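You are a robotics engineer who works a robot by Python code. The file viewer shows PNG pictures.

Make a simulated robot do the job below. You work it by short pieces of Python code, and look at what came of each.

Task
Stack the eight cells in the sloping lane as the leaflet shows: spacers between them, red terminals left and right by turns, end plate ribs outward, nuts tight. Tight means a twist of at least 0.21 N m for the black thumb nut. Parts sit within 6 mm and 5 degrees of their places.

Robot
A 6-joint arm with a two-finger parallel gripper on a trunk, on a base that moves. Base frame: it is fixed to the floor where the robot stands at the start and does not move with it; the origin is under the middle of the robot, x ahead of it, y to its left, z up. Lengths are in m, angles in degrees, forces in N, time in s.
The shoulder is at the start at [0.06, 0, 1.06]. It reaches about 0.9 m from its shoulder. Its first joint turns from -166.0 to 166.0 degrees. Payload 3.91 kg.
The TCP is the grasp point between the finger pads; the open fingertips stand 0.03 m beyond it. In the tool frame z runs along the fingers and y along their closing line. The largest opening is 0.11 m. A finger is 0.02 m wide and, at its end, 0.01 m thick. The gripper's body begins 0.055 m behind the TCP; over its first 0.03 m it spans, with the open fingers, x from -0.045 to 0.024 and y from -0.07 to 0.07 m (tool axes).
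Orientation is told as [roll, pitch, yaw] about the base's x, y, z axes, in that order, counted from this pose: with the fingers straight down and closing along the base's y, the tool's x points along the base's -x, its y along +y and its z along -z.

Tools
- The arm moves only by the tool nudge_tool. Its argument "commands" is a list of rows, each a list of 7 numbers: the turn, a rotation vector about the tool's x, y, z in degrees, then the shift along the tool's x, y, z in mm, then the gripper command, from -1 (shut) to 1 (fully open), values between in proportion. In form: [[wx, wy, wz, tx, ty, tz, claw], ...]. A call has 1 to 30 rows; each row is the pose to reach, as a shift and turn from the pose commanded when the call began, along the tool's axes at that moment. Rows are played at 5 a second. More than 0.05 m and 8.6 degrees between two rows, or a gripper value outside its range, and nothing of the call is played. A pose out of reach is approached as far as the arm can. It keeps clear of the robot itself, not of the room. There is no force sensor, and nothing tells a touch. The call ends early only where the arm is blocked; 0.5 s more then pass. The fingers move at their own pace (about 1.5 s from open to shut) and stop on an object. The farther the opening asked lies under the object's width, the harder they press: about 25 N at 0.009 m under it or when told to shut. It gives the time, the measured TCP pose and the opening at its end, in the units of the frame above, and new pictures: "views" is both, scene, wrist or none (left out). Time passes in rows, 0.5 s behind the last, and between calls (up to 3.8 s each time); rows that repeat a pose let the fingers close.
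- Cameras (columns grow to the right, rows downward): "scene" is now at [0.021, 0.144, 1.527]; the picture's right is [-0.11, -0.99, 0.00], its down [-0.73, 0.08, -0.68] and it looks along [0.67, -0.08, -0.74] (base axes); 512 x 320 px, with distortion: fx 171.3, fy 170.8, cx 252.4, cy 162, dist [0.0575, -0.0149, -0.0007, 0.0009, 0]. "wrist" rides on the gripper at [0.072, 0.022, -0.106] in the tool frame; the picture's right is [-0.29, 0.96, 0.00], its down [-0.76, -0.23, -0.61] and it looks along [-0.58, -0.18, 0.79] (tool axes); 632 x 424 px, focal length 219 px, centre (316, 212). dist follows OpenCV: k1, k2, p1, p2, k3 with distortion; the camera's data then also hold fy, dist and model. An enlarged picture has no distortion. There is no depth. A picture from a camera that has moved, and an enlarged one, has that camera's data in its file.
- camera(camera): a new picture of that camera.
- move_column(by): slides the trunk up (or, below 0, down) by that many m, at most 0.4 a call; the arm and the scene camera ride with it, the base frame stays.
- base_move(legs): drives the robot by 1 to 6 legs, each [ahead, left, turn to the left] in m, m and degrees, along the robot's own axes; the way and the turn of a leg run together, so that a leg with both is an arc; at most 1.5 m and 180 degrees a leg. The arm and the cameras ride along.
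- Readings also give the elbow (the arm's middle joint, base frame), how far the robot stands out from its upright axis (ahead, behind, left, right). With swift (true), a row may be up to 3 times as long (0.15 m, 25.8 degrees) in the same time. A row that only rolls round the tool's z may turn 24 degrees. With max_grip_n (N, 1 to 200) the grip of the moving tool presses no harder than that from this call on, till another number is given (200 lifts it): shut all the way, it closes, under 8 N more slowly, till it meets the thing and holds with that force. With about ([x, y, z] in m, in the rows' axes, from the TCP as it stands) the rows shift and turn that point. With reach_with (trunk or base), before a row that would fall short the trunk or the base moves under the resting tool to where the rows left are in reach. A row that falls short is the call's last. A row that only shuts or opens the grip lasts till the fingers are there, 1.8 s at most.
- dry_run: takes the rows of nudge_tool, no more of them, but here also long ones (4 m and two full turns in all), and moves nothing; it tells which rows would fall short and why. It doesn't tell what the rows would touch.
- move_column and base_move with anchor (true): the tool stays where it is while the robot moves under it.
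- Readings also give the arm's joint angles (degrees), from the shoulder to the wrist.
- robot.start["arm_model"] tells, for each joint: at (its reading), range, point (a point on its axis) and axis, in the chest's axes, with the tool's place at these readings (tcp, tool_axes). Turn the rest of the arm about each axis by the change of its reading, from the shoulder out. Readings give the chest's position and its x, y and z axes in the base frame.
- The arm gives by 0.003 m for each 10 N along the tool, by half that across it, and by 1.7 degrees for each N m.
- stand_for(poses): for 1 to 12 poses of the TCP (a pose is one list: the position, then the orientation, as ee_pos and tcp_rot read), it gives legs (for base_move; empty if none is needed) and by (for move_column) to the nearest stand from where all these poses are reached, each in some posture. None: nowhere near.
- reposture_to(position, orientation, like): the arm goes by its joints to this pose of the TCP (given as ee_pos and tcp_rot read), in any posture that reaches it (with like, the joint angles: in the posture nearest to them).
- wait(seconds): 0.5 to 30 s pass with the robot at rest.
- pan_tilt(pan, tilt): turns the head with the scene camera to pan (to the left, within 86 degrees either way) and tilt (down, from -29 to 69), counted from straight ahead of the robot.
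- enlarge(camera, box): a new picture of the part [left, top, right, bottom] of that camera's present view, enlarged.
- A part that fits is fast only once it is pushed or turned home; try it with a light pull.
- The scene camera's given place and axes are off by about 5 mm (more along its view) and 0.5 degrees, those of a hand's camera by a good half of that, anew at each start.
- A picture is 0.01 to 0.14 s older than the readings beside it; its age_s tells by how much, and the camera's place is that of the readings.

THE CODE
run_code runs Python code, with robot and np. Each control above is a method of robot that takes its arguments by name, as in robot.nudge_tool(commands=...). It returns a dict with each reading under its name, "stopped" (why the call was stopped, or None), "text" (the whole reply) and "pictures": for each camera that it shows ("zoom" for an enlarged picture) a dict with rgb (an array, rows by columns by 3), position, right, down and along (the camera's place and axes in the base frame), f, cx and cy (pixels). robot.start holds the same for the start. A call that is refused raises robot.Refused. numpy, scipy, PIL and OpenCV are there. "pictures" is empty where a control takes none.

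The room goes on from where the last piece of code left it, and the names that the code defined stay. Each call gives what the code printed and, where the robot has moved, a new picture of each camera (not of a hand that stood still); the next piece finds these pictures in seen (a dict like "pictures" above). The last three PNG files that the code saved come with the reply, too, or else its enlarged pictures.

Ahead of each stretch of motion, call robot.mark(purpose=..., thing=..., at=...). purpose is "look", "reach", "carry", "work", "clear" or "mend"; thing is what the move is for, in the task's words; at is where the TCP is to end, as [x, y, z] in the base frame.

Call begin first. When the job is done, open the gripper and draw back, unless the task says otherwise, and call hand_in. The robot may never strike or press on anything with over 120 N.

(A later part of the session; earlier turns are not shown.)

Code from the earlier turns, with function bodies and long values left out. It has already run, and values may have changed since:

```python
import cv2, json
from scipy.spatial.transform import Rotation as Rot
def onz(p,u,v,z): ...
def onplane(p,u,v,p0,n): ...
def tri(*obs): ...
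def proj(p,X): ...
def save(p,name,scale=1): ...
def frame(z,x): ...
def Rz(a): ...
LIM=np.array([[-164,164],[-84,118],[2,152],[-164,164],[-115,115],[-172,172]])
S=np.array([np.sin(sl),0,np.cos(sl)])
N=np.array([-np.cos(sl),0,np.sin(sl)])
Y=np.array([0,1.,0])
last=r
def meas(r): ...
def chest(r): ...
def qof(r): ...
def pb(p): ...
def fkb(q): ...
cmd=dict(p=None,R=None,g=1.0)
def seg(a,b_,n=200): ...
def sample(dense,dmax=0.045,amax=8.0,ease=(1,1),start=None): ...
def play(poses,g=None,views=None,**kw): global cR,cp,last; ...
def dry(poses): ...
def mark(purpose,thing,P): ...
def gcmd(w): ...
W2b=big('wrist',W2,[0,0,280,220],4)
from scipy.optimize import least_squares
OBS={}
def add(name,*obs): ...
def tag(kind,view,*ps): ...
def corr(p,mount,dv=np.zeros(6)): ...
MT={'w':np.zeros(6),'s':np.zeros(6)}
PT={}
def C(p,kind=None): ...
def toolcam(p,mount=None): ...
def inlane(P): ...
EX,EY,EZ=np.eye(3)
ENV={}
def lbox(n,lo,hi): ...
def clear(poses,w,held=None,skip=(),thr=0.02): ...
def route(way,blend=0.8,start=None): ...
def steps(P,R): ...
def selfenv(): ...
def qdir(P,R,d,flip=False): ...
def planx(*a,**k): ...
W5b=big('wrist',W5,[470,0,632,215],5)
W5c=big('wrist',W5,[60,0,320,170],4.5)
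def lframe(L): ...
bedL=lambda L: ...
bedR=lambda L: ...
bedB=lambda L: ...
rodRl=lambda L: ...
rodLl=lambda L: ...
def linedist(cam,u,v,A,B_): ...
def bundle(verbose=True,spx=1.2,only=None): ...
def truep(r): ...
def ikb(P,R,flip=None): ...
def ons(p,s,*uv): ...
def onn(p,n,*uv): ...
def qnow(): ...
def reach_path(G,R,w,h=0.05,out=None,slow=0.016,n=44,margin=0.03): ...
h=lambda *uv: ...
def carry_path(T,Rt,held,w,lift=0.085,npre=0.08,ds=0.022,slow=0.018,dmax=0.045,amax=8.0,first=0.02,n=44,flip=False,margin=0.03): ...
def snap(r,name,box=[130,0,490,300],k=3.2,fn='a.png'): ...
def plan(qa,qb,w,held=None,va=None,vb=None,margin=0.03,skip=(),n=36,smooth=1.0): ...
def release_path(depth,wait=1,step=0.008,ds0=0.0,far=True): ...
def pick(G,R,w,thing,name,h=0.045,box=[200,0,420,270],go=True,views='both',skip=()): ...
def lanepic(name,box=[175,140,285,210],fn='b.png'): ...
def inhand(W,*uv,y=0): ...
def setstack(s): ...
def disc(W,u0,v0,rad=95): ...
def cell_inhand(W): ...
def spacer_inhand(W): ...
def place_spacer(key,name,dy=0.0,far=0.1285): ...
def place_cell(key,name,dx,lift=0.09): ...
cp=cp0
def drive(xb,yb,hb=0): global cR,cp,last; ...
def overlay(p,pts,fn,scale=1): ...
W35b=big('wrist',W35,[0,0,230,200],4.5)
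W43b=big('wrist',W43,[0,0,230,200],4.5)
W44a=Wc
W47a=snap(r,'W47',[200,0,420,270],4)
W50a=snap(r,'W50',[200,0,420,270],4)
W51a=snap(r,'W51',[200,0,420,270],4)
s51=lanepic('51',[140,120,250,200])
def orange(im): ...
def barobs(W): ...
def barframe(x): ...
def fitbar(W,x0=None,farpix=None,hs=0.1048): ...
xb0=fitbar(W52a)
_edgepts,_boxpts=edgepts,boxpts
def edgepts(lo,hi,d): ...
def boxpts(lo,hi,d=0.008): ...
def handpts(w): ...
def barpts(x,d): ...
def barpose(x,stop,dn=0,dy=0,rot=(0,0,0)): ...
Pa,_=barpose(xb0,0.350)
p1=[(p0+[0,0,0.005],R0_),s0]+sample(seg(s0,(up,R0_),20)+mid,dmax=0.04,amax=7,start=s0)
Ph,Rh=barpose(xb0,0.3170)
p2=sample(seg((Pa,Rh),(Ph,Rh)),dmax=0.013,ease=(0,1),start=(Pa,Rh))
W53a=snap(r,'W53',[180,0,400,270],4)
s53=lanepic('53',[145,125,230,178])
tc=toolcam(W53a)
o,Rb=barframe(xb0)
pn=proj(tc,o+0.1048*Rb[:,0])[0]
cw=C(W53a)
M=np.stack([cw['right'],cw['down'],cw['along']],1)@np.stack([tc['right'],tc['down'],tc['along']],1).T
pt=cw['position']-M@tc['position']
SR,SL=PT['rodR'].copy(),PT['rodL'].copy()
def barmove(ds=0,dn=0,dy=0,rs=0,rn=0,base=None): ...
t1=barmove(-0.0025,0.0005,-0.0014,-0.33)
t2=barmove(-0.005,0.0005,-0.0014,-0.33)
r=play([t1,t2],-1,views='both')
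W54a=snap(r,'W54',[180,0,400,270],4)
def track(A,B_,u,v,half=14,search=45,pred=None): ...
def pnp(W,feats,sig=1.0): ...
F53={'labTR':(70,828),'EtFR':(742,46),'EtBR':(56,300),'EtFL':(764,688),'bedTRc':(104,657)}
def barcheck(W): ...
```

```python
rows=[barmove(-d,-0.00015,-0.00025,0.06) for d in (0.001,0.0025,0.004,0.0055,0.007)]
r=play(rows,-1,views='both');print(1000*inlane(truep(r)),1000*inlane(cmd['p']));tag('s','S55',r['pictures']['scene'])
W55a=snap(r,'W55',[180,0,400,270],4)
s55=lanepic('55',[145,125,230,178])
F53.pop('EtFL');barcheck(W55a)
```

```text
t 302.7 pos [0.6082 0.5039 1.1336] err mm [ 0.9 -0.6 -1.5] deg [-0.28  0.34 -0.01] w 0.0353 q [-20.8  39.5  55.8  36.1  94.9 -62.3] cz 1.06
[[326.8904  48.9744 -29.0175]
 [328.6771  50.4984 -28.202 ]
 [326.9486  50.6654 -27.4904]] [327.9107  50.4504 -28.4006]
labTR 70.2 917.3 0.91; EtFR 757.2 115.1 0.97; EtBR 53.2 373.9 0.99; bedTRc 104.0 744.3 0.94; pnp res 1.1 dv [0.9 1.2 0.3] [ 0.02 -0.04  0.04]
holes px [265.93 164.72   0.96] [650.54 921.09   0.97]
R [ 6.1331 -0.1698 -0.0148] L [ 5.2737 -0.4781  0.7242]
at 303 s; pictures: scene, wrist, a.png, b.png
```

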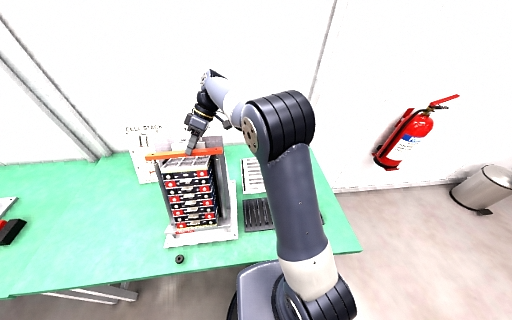

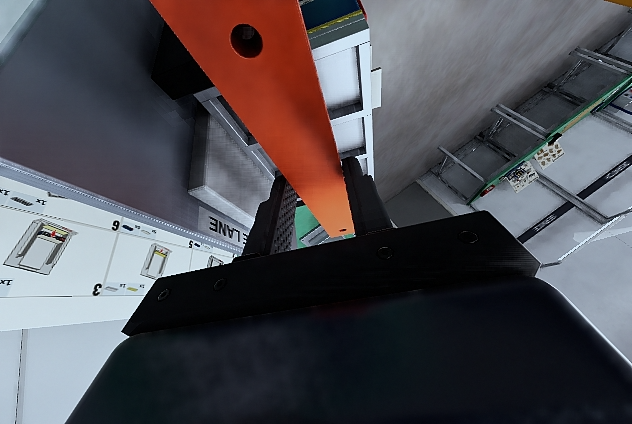

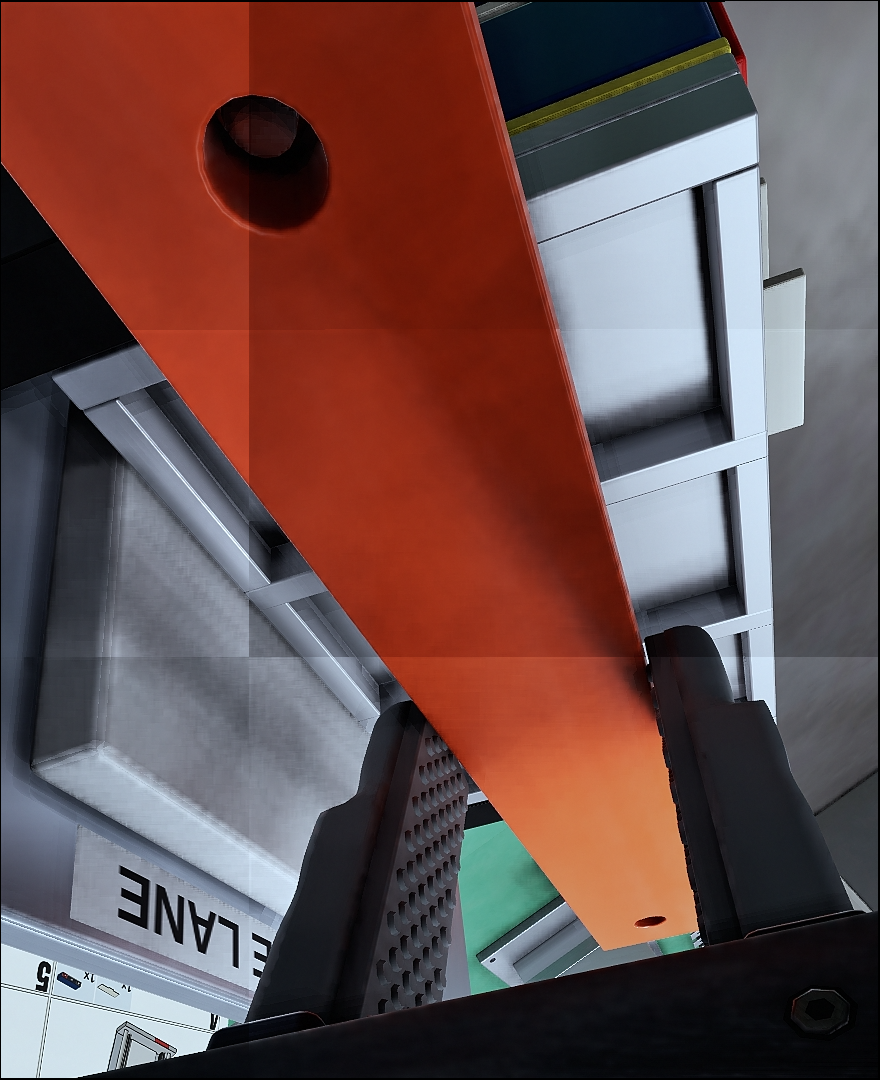

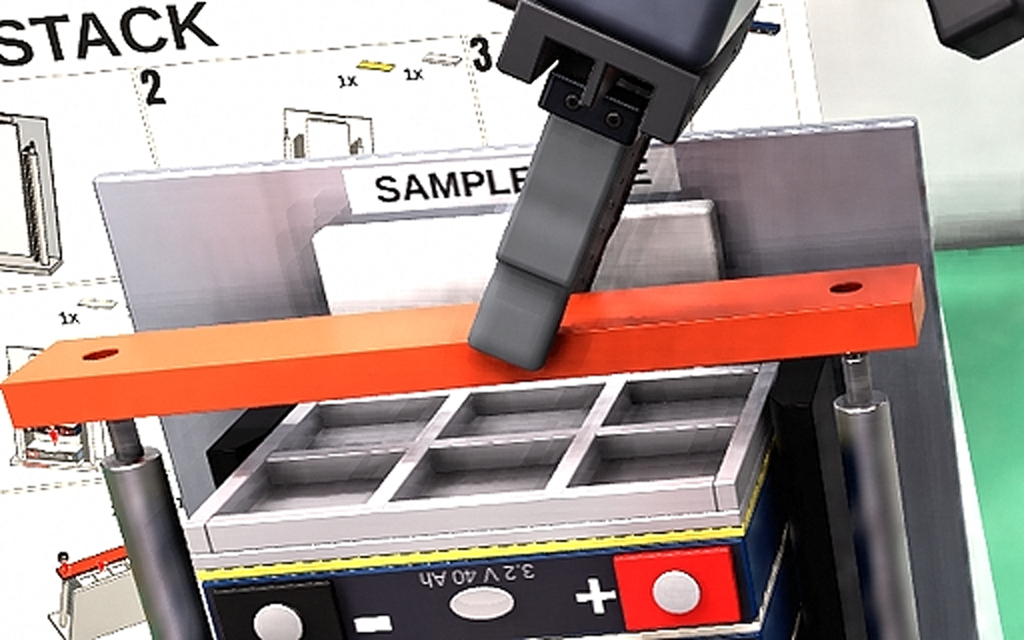

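```python
rows=[barmove(-d,0.0002*min(1,d/0.006),-0.0002*min(1,d/0.006),0,-0.4*min(1,d/0.008)) for d in (0.002,0.005,0.008,0.011,0.014,0.017,0.0190)]
r=play(rows,-1,views='both');print(1000*inlane(truep(r)),1000*inlane(cmd['p']));tag('s','S56',r['pictures']['scene'])
W56a=snap(r,'W56',[180,0,400,270],4)
s56=lanepic('56',[145,125,230,178])
```

```text
t 304.5 pos [0.5987 0.5043 1.118 ] err mm [-0.5  0.1  0.3] deg [-0.14 -0.01 -0.3 ] w 0.0353 q [-20.9  38.6  60.5  36.5  91.4 -64.6] cz 1.06
[[308.7922  51.2307 -28.6986]
 [309.0236  50.905  -28.8488]
 [309.4648  50.6133 -27.0612]] [308.7233  50.6504 -28.7609]
at 305 s; pictures: scene, wrist, a.png, b.png
```

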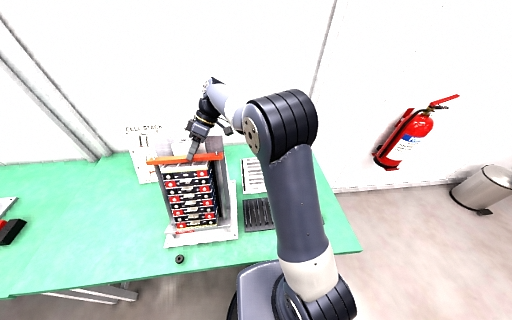

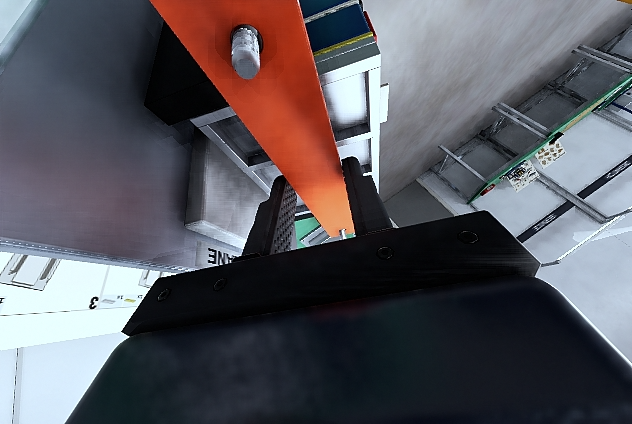

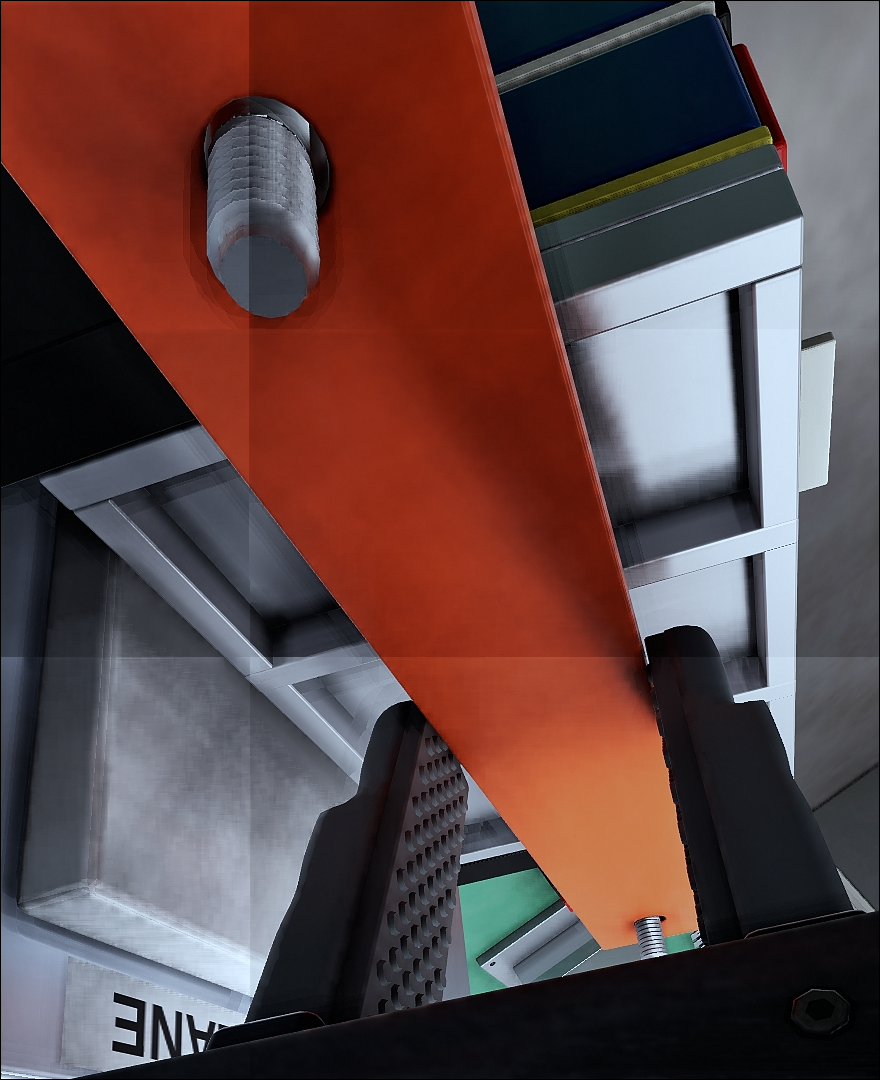

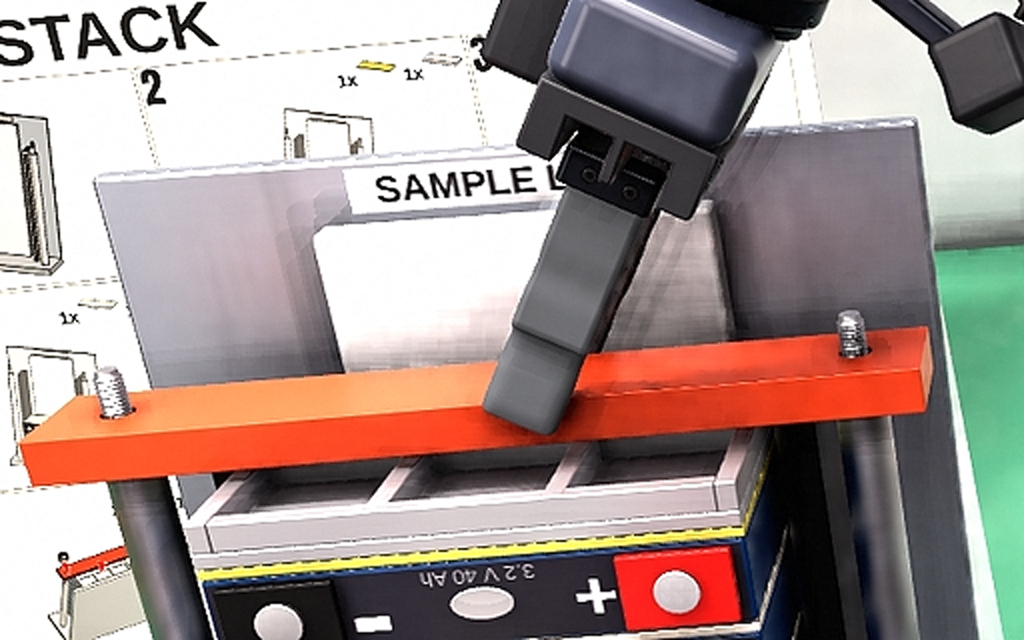

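```python
c=C(W43b);pts=[(709,445),(720,406),(755,387),(803,393),(846,424),(875,467),(883,510),(871,545),(837,561),(796,556),(754,531),(721,490)]
Pn=np.array([onz(c,u,v,0.7795) for u,v in pts]);cn=Pn.mean(0);print(cn,np.linalg.norm(Pn-cn,axis=1).round(4),np.degrees(np.arctan2(*(Pn-cn)[:,1::-1].T)).round(0))
print('head bottom',[onplane(c,u,v,Pn[i],EX)[2].round(4) for (u,v),i in (((911,495),6),((905,453),5),((877,410),4))])
c=C(W5c);pts=[(102,464),(117,421),(168,400),(228,406),(285,436),(324,478),(337,524),(324,564),(284,586),(229,585),(169,560),(122,515)]
Pn1=np.array([onz(c,u,v,0.7795) for u,v in pts]);cn1=Pn1.mean(0);print(cn1,np.linalg.norm(Pn1-cn1,axis=1).round(4),np.degrees(np.arctan2(*(Pn1-cn1)[:,1::-1].T)).round(0))
print('hole',np.linalg.norm(onz(c,188,487,0.7795)-onz(c,266,507,0.7795)))
im=cv2.resize(W51a['rgb'][680:810,770:880],None,fx=6,fy=6,interpolation=cv2.INTER_CUBIC);save((255*(im/255.)**0.5).astype(np.uint8),'a.png')
for cz in (1.06,1.15):
    cp0=cp.copy();cp[2]=cz
    for nm,st in (('R',SR),('L',SL)):
        q=ikb(st+0.036*S,frame(-S,-Y));print(cz,nm,None if q is None else q.round(0))
    cp[:]=cp0
```

```text
[0.9378 0.0183 0.7795] [0.015  0.015  0.0148 0.0151 0.0149 0.0148 0.0148 0.015  0.0147 0.0148 0.015  0.0151] [ -39.  -69. -100. -131. -160.  171.  142.  112.   80.   51.   21.   -9.]
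head bottom [np.float64(0.767), np.float64(0.7664), np.float64(0.7665)]
[0.3597 0.612  0.7795] [0.0149 0.015  0.0147 0.0148 0.0148 0.0149 0.0148 0.015  0.0149 0.0147 0.0147 0.0146] [ 142.  114.   82.   52.   22.   -7.  -37.  -68.  -98. -128. -158.  172.]
hole 0.009917187365900273
1.06 R [-23.  42.  46.  10. 114. -65.]
1.06 L None
1.15 R [-23.  45.  56.   9. 100. -67.]
1.15 L [-39.  71.   8.  17. 118. -44.]
at 305 s; pictures: a.png
```

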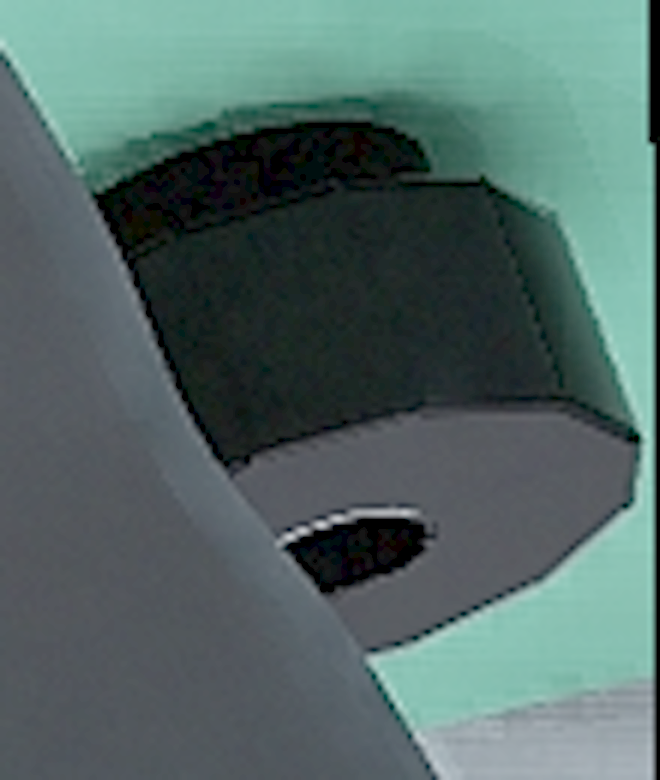

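```python
lbox('bar',[0.272,0.032,-0.125],[0.286,0.069,0.125])
def Rlean(az,be_):
    return Rz(az)@frame([np.sin(np.radians(be_)),0,-np.cos(np.radians(be_))],[-1,0,0])
N2=np.array([0.9378,0.0183,0.7795]);RN=Rlean(-24,35)
GN=np.r_[N2[:2],0.7705]-0.03*RN[:,2]
p0,R0_=cmd['p'],cmd['R'];up=p0+0.035*S;A=GN-0.02*RN[:,2]+[0,0,0.02]
mid=planx(ikb(up,R0_),ikb(A,RN),0.046,None,qdir(up,R0_,S),qdir(A,RN,(GN-A)/np.linalg.norm(GN-A)),n=48,margin=0.035)
rel=[(p0,R0_)]*2+[(p0+0.005*S,R0_),(p0+0.016*S,R0_),(up,R0_)]
p1=sample(mid,start=(up,R0_))
print(len(p1),clear(rel+p1,0.046,thr=0.025),dry(rel+p1));print(plan.q[::25].round(0),ikb(GN,RN))
mark('clear','cross bar',up)
r=play(rel,gcmd(0.046))
mark('reach','thumb nut',GN)
r=play(p1,gcmd(0.046),views='both');tag('s','S57',r['pictures']['scene'])
W57a=snap(r,'W57',[240,100,400,260],5)
s57=lanepic('57',[140,130,240,192])
```

```text
20 {'fing:bed': (np.float64(12.6), 0), 'fing:stack': (np.float64(7.6), 0), 'fing:termR': (np.float64(16.7), 0), 'fing:bar': (np.float64(4.2), 2), 'body:back': (np.float64(8.2), 0)} every row is in reach
[[-20.  40.  52.  37.  97. -61.]
 [-17.  39.  42.  35. 104. -49.]
 [-12.  33.  50.  31.  95. -41.]
 [ -6.  31.  60.  25.  80. -36.]
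 [ -1.  35.  65.  18.  64. -30.]
 [  3.  43.  64.   9.  50. -19.]
 [  7.  54.  57.  -0.  39.  -4.]
 [ 10.  65.  48.  -9.  33.  13.]] [ 12.2538  84.1018  29.8707 -12.5711  32.1685  20.4066]
t 306.1 pos [0.6127 0.5048 1.1496] err mm [-0.9  0.6 -0.1] deg [ 0.01  0.22 -0.08] w 0.0456 q [-20.3  39.7  53.2  36.6  96.7 -61.3] cz 1.06
t 311.2 pos [0.9129 0.0308 0.8311] err mm [ 1.3  0.8 -0.4] deg [-0.11  0.2  -0.16] w 0.0456 q [ 11.9  77.9  36.3 -12.7  32.2  20.7] cz 1.059
at 311 s; pictures: scene, wrist, a.png, b.png
```

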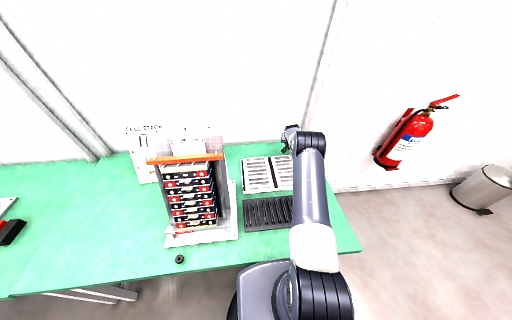

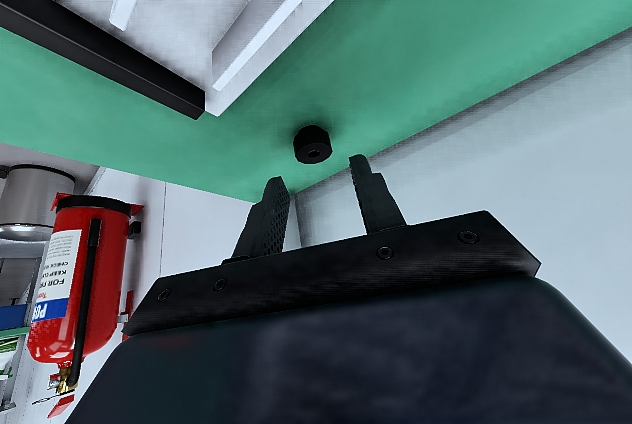

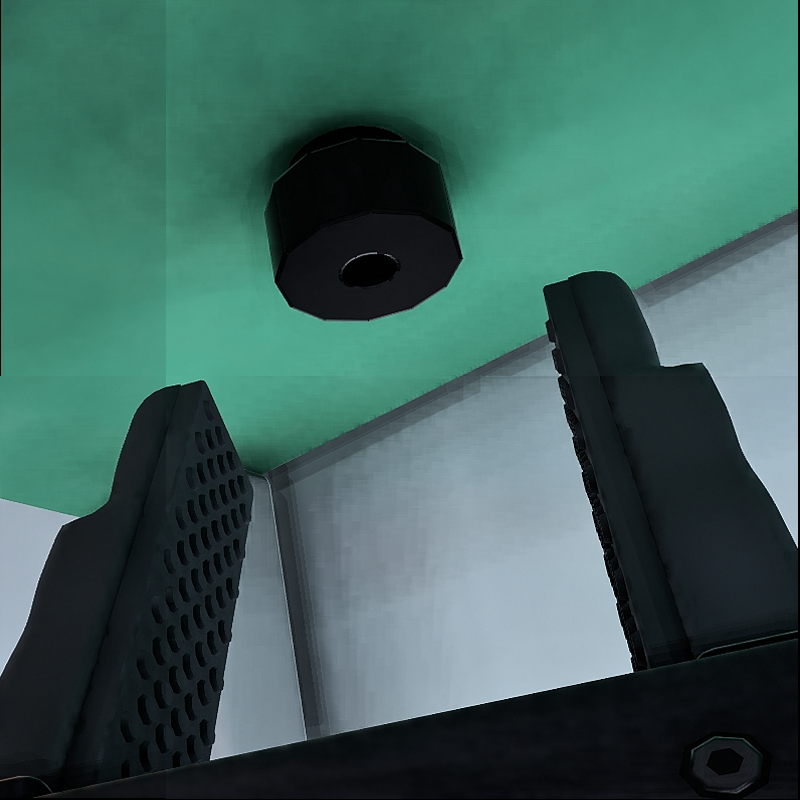

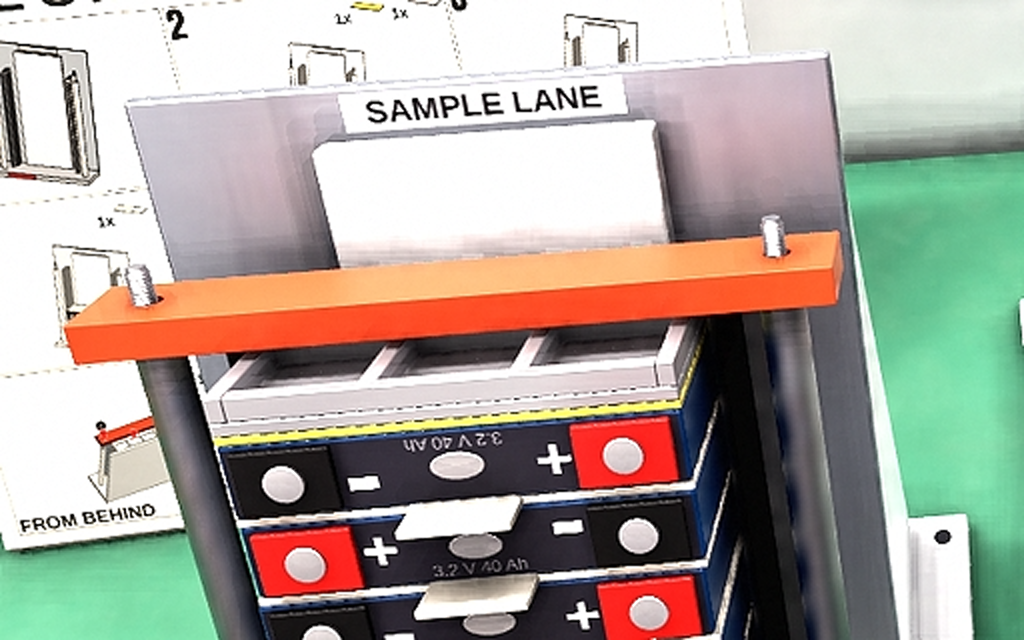

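```python
X,e=tri((C(W57a),370,270),(C(W43b),797,478),(C(W35b),533,565));print(X,e,onz(C(W57a),370,270,0.7795))
GN=np.r_[0.9372,0.0183,0.7708]-0.03*RN[:,2]
p2=sample(seg((cmd['p'],cmd['R']),(GN,RN)),dmax=0.016)
print(clear(p2,0.046,thr=0.015,skip=('nut2',)))
r=play(p2+[p2[-1]],[gcmd(0.046)]*len(p2)+[-1],views='wrist')
W58a=snap(r,'W58',[260,130,390,260],6)
```

```text
[0.9391 0.0182 0.7781] [0.0003 0.0003 0.0006] [0.9369 0.0196 0.7795]
{'fing:bench': (np.float64(3.1), 3)}
t 313.1 pos [0.9225 0.0258 0.7952] err mm [ 1.   0.5 -0.2] deg [-0.01  0.4  -0.16] w 0.0279 q [ 12.1  84.   29.8 -12.4  32.6  20.2] cz 1.059
at 313 s; pictures: scene, wrist, a.png
```

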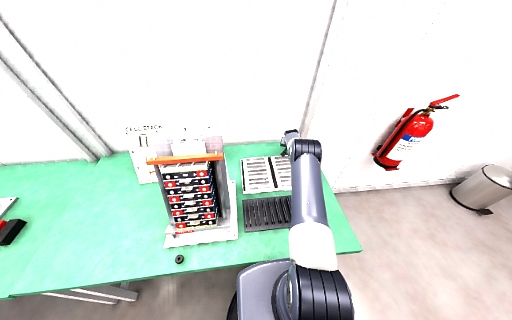

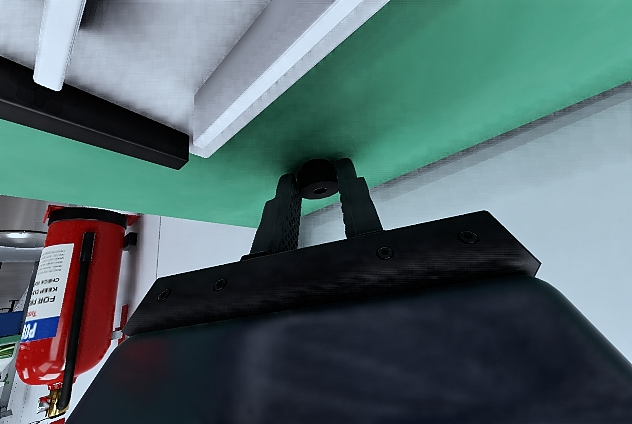

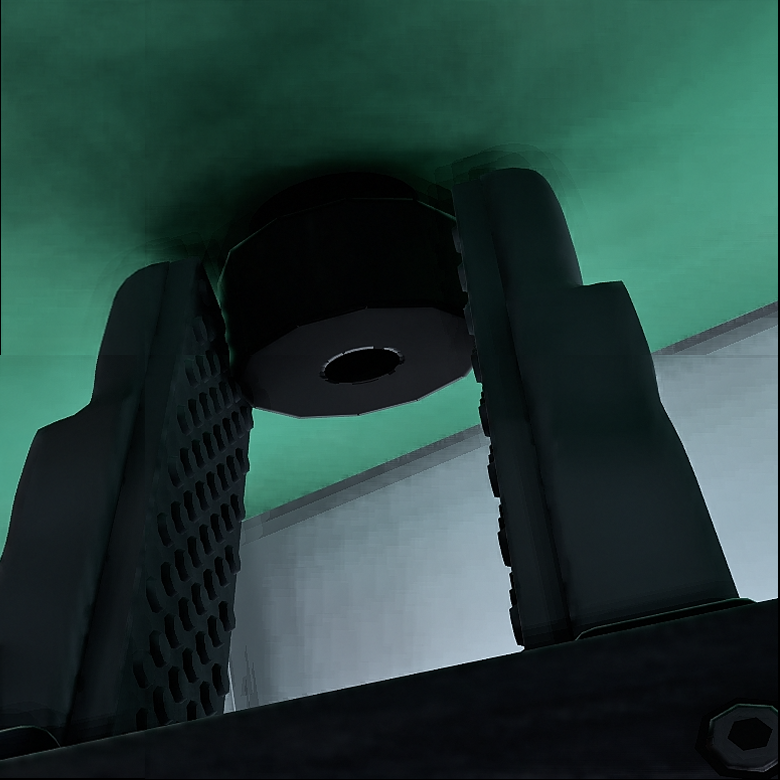

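```python
ENV.pop('nut2',None)
nh=onplane(toolcam(W58a),362,365,[0,0,0],EY);print('in hand',nh*1000,cmd['p']+cmd['R']@nh)
spot=np.array([0.770,-0.056,0.0]);p0=cmd['p'].copy();nw=p0+RN@nh
Pd=p0+np.r_[spot[:2]-nw[:2],0.0002]
path=sample(route([('L',p0+[-0.004,0,0.045],RN,0.5),('L',Pd+[0,0,0.045],RN,0.5),('L',Pd+[0,0,0.008],RN)]),dmax=0.04)+[(Pd+[0,0,0.002],RN),(Pd,RN)]
heldN=(nh+(_boxpts([-0.015,-0.015,-0.018],[0.015,0.015,0],0.006)@RN),'pts')
print(len(path),clear(path,0.028,heldN,thr=0.02),dry(path))
RV=Rlean(-24,0);rot=[]
for t in np.linspace(0,1,7)[1:]:
    b_=35*(1-t);Rr=Rlean(-24,b_);tip=np.r_[spot[:2],0.7672+(0.7708-0.7672)*(1-t)+0.001*np.sin(np.pi*t)];rot.append((tip-0.03*Rr[:,2],Rr))
mark('carry','thumb nut',Pd)
r=play(path,-1)
print(clear(rot,0.038,thr=0.012),dry(rot))
mark('reach','thumb nut',rot[-1][0])
r=play([(Pd,RN)]*2+rot,gcmd(0.038),views='wrist')
W59a=snap(r,'W59',[260,130,390,260],6)
```

```text
in hand [-6.2878  0.     24.8307] [0.9392 0.0174 0.7786]
10 {'fing:bench': (np.float64(3.3), 9), 'held:bench': (np.float64(-1.2), 9), 'held:tray': (np.float64(18.7), 3), 'fing:tray': (np.float64(10.8), 9)} every row is in reach
t 315.4 pos [ 0.7524 -0.0476  0.7943] err mm [ 0.1  0.5 -1.3] deg [-0.01  0.4  -0.16] w 0.0279 q [24.2 65.5 73.5  2.1  6.2 -2.3] cz 1.059
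{'fing:bench': (np.float64(3.4), 0), 'fing:tray': (np.float64(7.0), 0)} every row is in reach
t 317.6 pos [ 0.7724 -0.0559  0.7971] err mm [ 2.4  0.1 -0.1] deg [ 0.4  0.2 -0.2] w 0.0377 q [24.1 79.4 32.6 -0.3 68.1 -0.1] cz 1.059
at 318 s; pictures: scene, wrist, a.png
```

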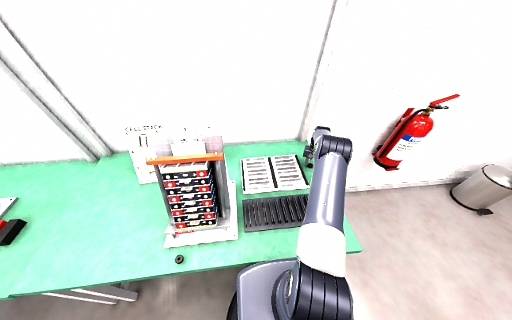

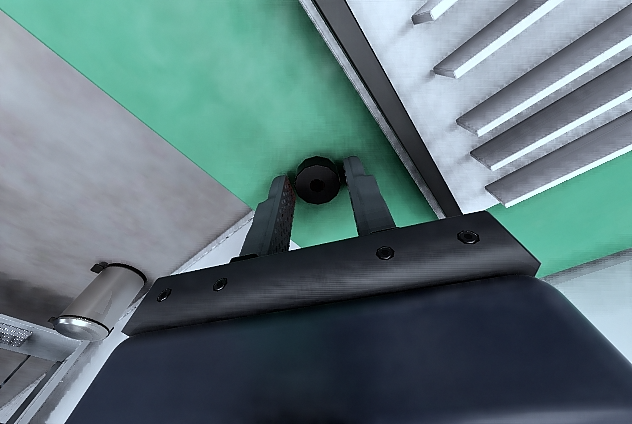

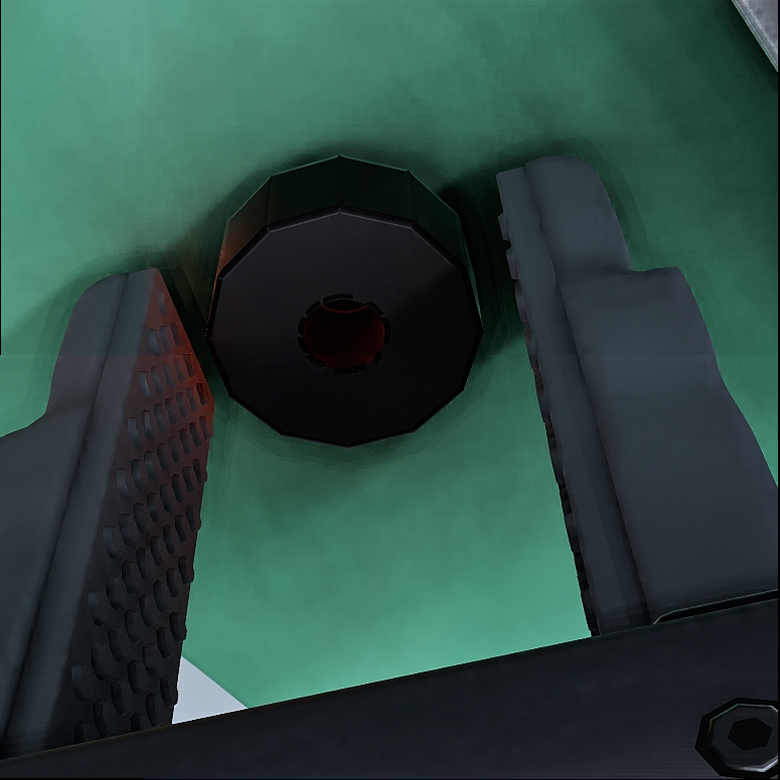

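```python
def fitnut(W,top,bot=(),R_=0.0149):
    """top: (index, u, v) corners going clockwise in the picture"""
    tc=toolcam(W)
    def corner(x,i,dz=0):
        a=x[3]+i*np.pi/6;return x[:3]+Rot.from_rotvec([x[4],x[5],0]).as_matrix()@[R_*np.cos(a),R_*np.sin(a),dz]
    def res(x): return np.r_[np.concatenate([proj(tc,corner(x,i))[0]-[u,v] for i,u,v in top]+[proj(tc,corner(x,i,0.0128))[0]-[u,v] for i,u,v in bot]),x[4:6]/0.02]
    s=least_squares(res,[0,0,0.018,0.26,0,0],x_scale=0.001);x=s.x
    print('nut top mm',(x[:3]*1000).round(2),'phase',np.degrees(x[3]).round(1),'tilt',np.degrees(x[4:6]).round(2),'res',np.abs(s.fun).max().round(1));return x
tp=[(340,207),(415,222),(468,268),(483,329),(464,388),(413,431),(349,447),(282,434),(229,393),(206,335),(217,273),(266,225)]
xn=fitnut(W59a,[(i,*p) for i,p in enumerate(tp)],[(0,340,156),(1,409,171),(-1,272,176)])
```

```text
nut top mm [ 2.52  0.39 17.5 ] phase 14.7 tilt [-0.14 -0.57] res 2.1
at 318 s; pictures: none, as the robot has not moved
```

```python
Pg=cmd['p']+cmd['R']@[0.0024,0.0004,0];Rg=cmd['R']
r=play([(Pg,Rg)]*3,[gcmd(0.038),gcmd(0.038),-1],views='wrist')
W60a=snap(r,'W60',[260,130,390,260],6)
save((255*(W60a['rgb']/255.)**0.6).astype(np.uint8),'a.png')
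```

```text
t 318.9 pos [ 0.7695 -0.0537  0.7984] err mm [1.6 0.9 1.2] deg [ 0.   0.2 -0.2] w 0.0279 q [24.1 78.8 33.8  0.  67.5 -0.3] cz 1.059
at 319 s; pictures: scene, wrist, a.png
```

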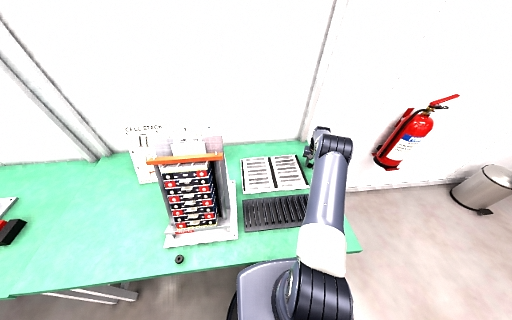

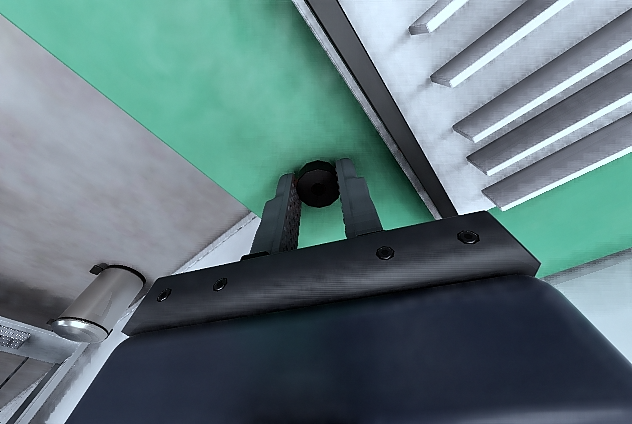

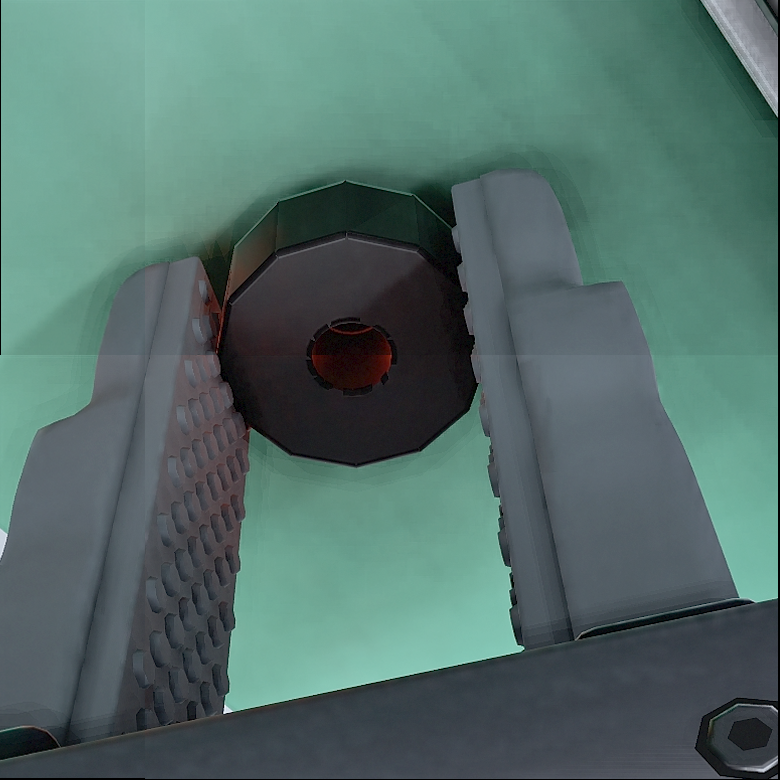

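```python
x2=fitnut(W60a,[(0,347,233),(1,421,246),(4,470,408),(5,420,451),(6,356,466),(7,290,454),(10,225,302),(11,274,251)],[(0,346,181),(1,415,195),(-1,279,202)])
print(x2)
print(LIM, ENV.keys())
print(S,N,Y,SR,SL)
print(robot.start['arm_model'])
print(last['text'])
save(W60a,'a.png')
```

```text
nut top mm [-0.64  0.31 17.68] phase 14.1 tilt [ 0.11 -0.31] res 2.5
[-0.0006  0.0003  0.0177  0.2462  0.0019 -0.0054]
[[-164  164]
 [ -84  118]
 [   2  152]
 [-164  164]
 [-115  115]
 [-172  172]] dict_keys(['lanebase', 'back', 'bed', 'shelf', 'guideL', 'rodL', 'guideR', 'rodR', 'wall', 'trunk', 'shoulder', 'head', 'stack', 'termL', 'termR', 'tabs', 'support', 'support2', 'nut1', 'bench', 'post', 'tray', 'rack', 'bar'])
[ 0.4083 -0.0022  0.9129] [-0.9128  0.0049  0.4083] [0.0053 1.     0.    ] [0.595  0.4284 1.1086] [0.5958 0.6376 1.1084]
{'at': [49.81, -2.59, 0.0, 75.23, 0.0, 107.36, -49.81], 'range': [[-164.0, 164.0], [-84.0, 118.0], [0.0, 0.0], [2.0, 152.0], [-164.0, 164.0], [-115.0, 115.0], [-172.0, 172.0]], 'point': [[0.06, -0.0002, -0.1655], [0.0601, -0.0002, 0.0002], [0.0569, 0.0036, 0.1092], [0.0301, 0.0352, 0.3624], [0.1021, -0.05, 0.3659], [0.2428, -0.2166, 0.434], [0.2428, -0.2166, 0.364]], 'axis': [[-0.0001, 0.0002, -1.0], [0.7639, 0.6453, 0.0001], [0.0, 0.0, 0.0], [0.7639, 0.6453, 0.0001], [0.6159, -0.7292, 0.2983], [0.7639, 0.6453, 0.0], [-0.0001, 0.0001, -1.0]], 'slides': [False, False, False, False, False, False, False], 'tcp': [0.2428, -0.2166, 0.229], 'tool_axes': [[-1.0, 0.0, 0.0001], [0.0, 1.0, 0.0001], [-0.0001, 0.0001, -1.0]]}
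time_s: 318.9
ee_pos: [0.7003, -0.3235, 0.7984]
tcp_rot: [0.0, 0.2, -44.6]
width: 0.0279
joint angles: [24.1, 78.8, 0.0, 33.8, 0.0, 67.5, -0.3]
elbow: [0.4853, -0.1134, 1.1601]
joints allow a turn about the tool's z of: [170.0, -170.0]
trunk travel left (down, up): [-0.5, 0.09]
robot x, y, heading: [0.1826, 0.1544, -21.0]
stands out: [0.706, 0.296, 0.296, 0.326]
chest position: [0.1832, 0.1555, 1.0594]
chest axes: [[0.9349, -0.3549, -0.0013], [0.3549, 0.9349, 0.0003], [0.0011, -0.0007, 1.0]]
head pan, tilt: [-6.4, 47.5]
at 319 s; pictures: a.png
```

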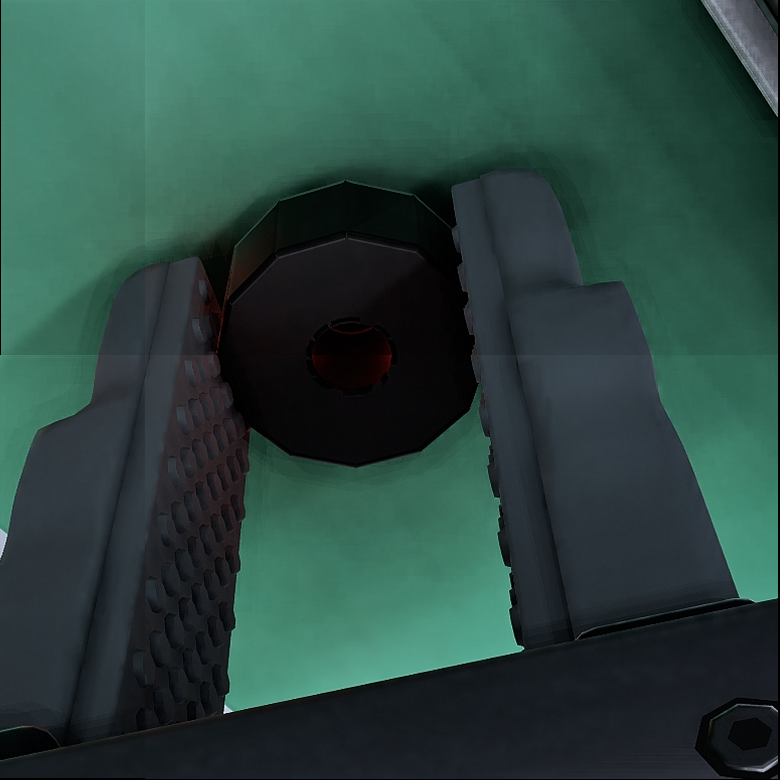

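```python
cp0=cp.copy();cmd0={k:(v.copy() if hasattr(v,'copy') else v) for k,v in cmd.items()}
cp=cp0+[0,0,0.09];cmd['p']=cmd0['p']+[0,0,0.09]
def Rs_(phi): return frame(-S,-Y)@Rot.from_euler('z',phi,degrees=True).as_matrix()
for phi in range(-120,250,30):
    P=SR+S*(0.0355-0.014)
    q=ikb(P,Rs_(phi));print(phi,None if q is None else q.round(1))
for ds in [0.09,0.07,0.05,0.0355,0.0215]:
    print(ds,ikb(SR+S*ds,Rs_(-90)))
for k,v in ENV.items(): print(k,v)
import inspect
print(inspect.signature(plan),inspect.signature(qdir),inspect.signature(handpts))
cp=cp0.copy();cmd.update(cmd0)
```

```text
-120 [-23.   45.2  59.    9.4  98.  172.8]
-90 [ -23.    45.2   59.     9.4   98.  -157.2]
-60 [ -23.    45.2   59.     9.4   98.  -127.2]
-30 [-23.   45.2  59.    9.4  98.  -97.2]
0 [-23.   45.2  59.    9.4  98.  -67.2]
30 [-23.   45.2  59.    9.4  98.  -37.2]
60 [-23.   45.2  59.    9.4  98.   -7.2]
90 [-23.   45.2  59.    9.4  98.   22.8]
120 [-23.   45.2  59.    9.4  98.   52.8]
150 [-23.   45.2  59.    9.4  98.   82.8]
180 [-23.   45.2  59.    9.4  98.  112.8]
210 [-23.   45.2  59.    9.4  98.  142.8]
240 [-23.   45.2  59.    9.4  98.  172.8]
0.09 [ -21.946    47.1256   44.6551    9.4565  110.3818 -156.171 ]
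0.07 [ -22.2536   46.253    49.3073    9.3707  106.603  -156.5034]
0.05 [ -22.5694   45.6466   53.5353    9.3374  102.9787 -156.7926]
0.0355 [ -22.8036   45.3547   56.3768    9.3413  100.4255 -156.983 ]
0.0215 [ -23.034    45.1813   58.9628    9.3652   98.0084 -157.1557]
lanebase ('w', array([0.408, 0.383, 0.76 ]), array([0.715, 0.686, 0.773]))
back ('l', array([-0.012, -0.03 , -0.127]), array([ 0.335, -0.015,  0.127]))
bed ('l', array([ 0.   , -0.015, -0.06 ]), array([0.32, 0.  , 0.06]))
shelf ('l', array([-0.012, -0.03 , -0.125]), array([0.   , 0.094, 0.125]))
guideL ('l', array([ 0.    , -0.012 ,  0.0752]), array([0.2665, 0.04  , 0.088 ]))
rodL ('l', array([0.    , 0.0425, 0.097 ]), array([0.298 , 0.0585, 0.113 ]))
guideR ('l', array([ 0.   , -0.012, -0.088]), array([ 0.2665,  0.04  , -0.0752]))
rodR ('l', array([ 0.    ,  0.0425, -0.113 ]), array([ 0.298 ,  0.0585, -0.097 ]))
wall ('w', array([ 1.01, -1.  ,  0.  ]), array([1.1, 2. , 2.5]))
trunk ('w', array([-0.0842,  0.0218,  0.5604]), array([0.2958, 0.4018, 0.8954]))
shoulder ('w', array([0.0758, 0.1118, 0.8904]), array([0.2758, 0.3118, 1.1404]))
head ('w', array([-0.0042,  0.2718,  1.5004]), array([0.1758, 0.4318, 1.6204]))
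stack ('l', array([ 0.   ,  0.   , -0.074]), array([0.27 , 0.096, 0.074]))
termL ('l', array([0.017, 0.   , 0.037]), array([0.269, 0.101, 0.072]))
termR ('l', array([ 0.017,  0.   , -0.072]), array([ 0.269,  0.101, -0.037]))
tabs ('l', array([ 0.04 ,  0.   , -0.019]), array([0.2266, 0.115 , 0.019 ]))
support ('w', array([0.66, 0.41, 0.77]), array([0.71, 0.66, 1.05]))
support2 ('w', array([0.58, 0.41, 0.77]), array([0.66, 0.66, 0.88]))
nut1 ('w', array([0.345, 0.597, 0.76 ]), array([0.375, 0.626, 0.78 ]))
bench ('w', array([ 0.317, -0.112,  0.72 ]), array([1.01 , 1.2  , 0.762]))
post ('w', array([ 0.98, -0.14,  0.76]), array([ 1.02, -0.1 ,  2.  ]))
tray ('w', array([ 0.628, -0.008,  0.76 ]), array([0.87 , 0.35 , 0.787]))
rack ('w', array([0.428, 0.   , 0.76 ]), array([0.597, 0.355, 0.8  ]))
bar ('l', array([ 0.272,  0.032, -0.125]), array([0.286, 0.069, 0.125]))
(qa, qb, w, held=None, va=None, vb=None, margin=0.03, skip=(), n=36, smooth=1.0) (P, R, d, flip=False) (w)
at 319 s; pictures: none, as the robot has not moved
```

```python
PH0=-98.0
nut_t=np.array([-0.00064,0.00031,0.0357])   # nut bottom centre in the tool frame
def tcp_for(Pn,R,nt): return Pn-R@nt
Rh=Rs_(PH0)
Ph=tcp_for(SR+S*0.028,Rh,nut_t)
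mark('carry','thumb nut',tcp_for(SR,Rh,nut_t))
r=robot.move_column(by=0.09);last=r
print(r['text'])
cpo=cp.copy();cp,cR=chest(r)
print(cp,cpo,meas(r)[0],fkb(qof(r))[0])
cmd['p']=cmd['p']+[0,0,0.09]
qa=ikb(cmd['p'],cmd['R']);qb=ikb(Ph,Rh);print(qa,qb)
```

```text
time_s: 320.5
ee_pos: [0.7, -0.3247, 0.8867]
tcp_rot: [0.0, 0.2, -44.6]
width: 0.0279
joint angles: [24.1, 79.0, 0.0, 33.5, 0.0, 67.6, -0.3]
elbow: [0.4882, -0.1151, 1.2498]
trunk travel left (down, up): [-0.59, 0.0]
robot x, y, heading: [0.1826, 0.1544, -21.0]
stands out: [0.707, 0.296, 0.296, 0.327]
chest position: [0.1835, 0.1553, 1.1495]
chest axes: [[0.9349, -0.3549, -0.0013], [0.3549, 0.9349, 0.0003], [0.0011, -0.0007, 1.0]]
head pan, tilt: [-6.4, 47.5]
[0.1164 0.2103 1.1495] [0.116  0.2104 1.0594] [ 0.7697 -0.055   0.8867] [ 0.7696 -0.0549  0.8862]
[24.1425 78.447  34.5124  0.0168 66.9666 -0.1365] [ -22.3888   46.1105   50.6095    9.369   105.4369 -164.5619]
at 321 s; pictures: scene, wrist
```

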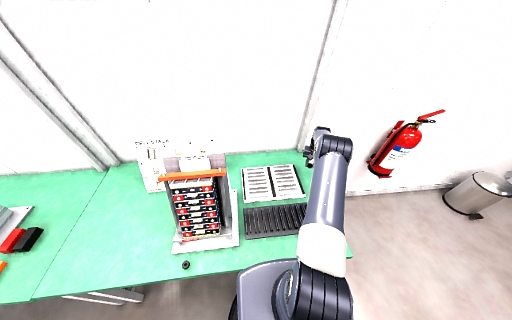

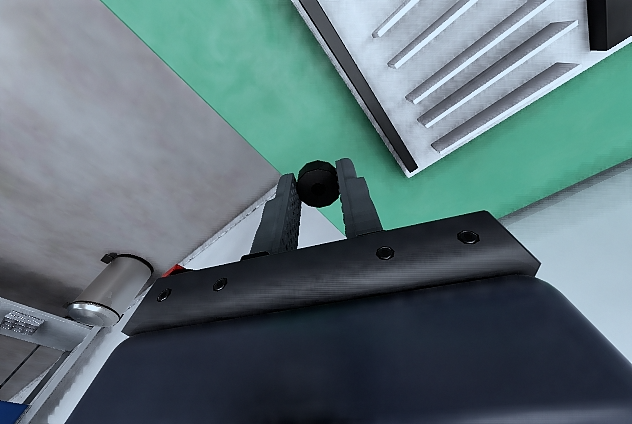

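```python
for k in ('trunk','shoulder','head'):
    t,lo,hi=ENV[k];ENV[k]=(t,lo+[0,0,0.09*(k!='trunk')],hi+[0,0,0.09])
held=(np.array([-0.015,-0.015,0.017]),np.array([0.015,0.015,0.036]))
lbox('studR',[0.27,0.045,-0.110],[0.299,0.056,-0.099]);lbox('studL',[0.27,0.045,0.099],[0.299,0.056,0.110])
dense=planx(qa,qb,0.029,held,margin=0.024)
ps=sample(dense)
print(len(ps),clear(ps,0.029,held,thr=0.035))
print(dry(ps))
for p,R in ps: print(p.round(3),(inlane(p+R@nut_t)*1000).round(0),ikb(p,R).round(0))
```

```text
28 {'fing:back': (np.float64(27.2), 24), 'held:back': (np.float64(29.5), 24), 'fing:rodR': (np.float64(31.3), 25), 'held:rodR': (np.float64(26.1), 25), 'held:studR': (np.float64(25.5), 25), 'fing:studR': (np.float64(30.7), 25)}
every row is in reach
[ 0.767 -0.045  0.894] [ 141. -211. -577.] [24. 77. 35.  1. 68. -4.]
[ 0.764 -0.028  0.905] [ 151. -203. -558.] [ 23.  76.  37.   2.  70. -11.]
[ 0.761 -0.01   0.917] [ 160. -194. -540.] [ 22.  74.  39.   3.  72. -18.]
[0.757 0.007 0.93 ] [ 169. -185. -521.] [ 21.  72.  40.   4.  73. -25.]
[0.753 0.025 0.942] [ 179. -175. -502.] [ 19.  70.  42.   5.  75. -32.]
[0.748 0.043 0.955] [ 188. -165. -484.] [ 18.  68.  44.   6.  77. -38.]
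[0.743 0.06  0.968] [ 198. -154. -465.] [ 17.  67.  45.   7.  79. -45.]
[0.738 0.078 0.981] [ 207. -142. -447.] [ 16.  65.  46.   7.  81. -51.]
[0.732 0.096 0.994] [ 217. -131. -429.] [ 15.  63.  48.   8.  83. -58.]
[0.726 0.114 1.007] [ 226. -119. -411.] [ 13.  61.  49.   9.  85. -64.]
[0.72  0.132 1.02 ] [ 235. -107. -392.] [ 12.  60.  50.   9.  86. -70.]
[0.713 0.15  1.033] [ 244.  -95. -375.] [ 10.  58.  51.  10.  88. -76.]
[0.707 0.167 1.045] [ 253.  -83. -357.] [  8.  57.  52.  10.  90. -82.]
[0.701 0.185 1.057] [ 261.  -71. -339.] [  7.  55.  53.  10.  92. -88.]
[0.694 0.203 1.069] [ 269.  -60. -322.] [  5.  54.  54.  10.  93. -94.]
[0.688 0.22  1.08 ] [ 276.  -48. -305.] [   3.   53.   54.   10.   95. -100.]
[0.682 0.238 1.091] [ 283.  -38. -288.] [   1.   52.   54.   10.   96. -106.]
[0.676 0.256 1.101] [ 290.  -27. -271.] [  -1.   50.   55.   10.   97. -112.]
[0.67  0.273 1.11 ] [ 296.  -18. -253.] [  -3.   50.   55.   10.   99. -118.]
[0.664 0.291 1.119] [ 301.   -8. -236.] [  -5.   49.   55.   10.  100. -123.]
[0.659 0.309 1.127] [ 306.    0. -219.] [  -7.   48.   54.   10.  101. -129.]
[0.653 0.327 1.134] [ 311.    8. -202.] [ -10.   48.   54.   10.  102. -134.]
[0.648 0.346 1.141] [ 315.   16. -184.] [ -12.   47.   54.   10.  103. -140.]
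[0.643 0.364 1.147] [ 318.   24. -167.] [ -14.   47.   53.   10.  103. -146.]
[0.637 0.383 1.153] [ 321.   31. -149.] [ -17.   47.   52.   10.  104. -151.]
[0.631 0.402 1.159] [ 324.   39. -131.] [ -19.   46.   52.   10.  105. -157.]
[0.625 0.42  1.164] [ 326.   47. -113.] [ -21.   46.   51.    9.  105. -162.]
[0.622 0.429 1.167] [ 327.   50. -105.] [ -22.   46.   51.    9.  105. -165.]
at 321 s; pictures: scene, wrist
```

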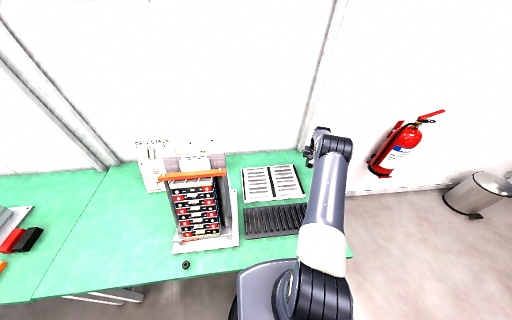

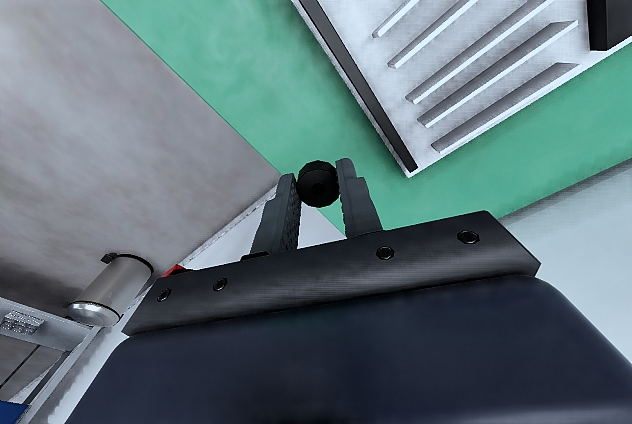

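```python
Ph=tcp_for(SR+S*0.037,Rh,nut_t);qb=ikb(Ph,Rh)
dense=planx(qa,qb,0.029,held,margin=0.03)
ps=sample(dense,amax=8.3)
print(len(ps),clear(ps,0.029,held,thr=0.035));print(dry(ps))
r=play(ps,-1,views='both')
W61=r['pictures']['wrist'];r61=r
W61a=snap(r,'W61',[260,100,390,230],6)
print(proj(C(W61a),SR),proj(C(W61a),SR-S*0.014))
```

```text
27 {'fing:back': (np.float64(32.4), 23), 'held:back': (np.float64(33.8), 23), 'held:rodR': (np.float64(32.1), 24), 'held:studR': (np.float64(31.9), 24)}
every row is in reach
t 327.1 pos [0.625  0.4292 1.1749] err mm [-0.2  0.6  0.2] deg [ 0.23 -0.37 -0.21] w 0.0279 q [ -22.    46.6   48.5    9.6  107.4 -164.8] cz 1.15
[[358.7365 331.6937]] [[357.5985 293.6237]]
at 327 s; pictures: scene, wrist, a.png
```

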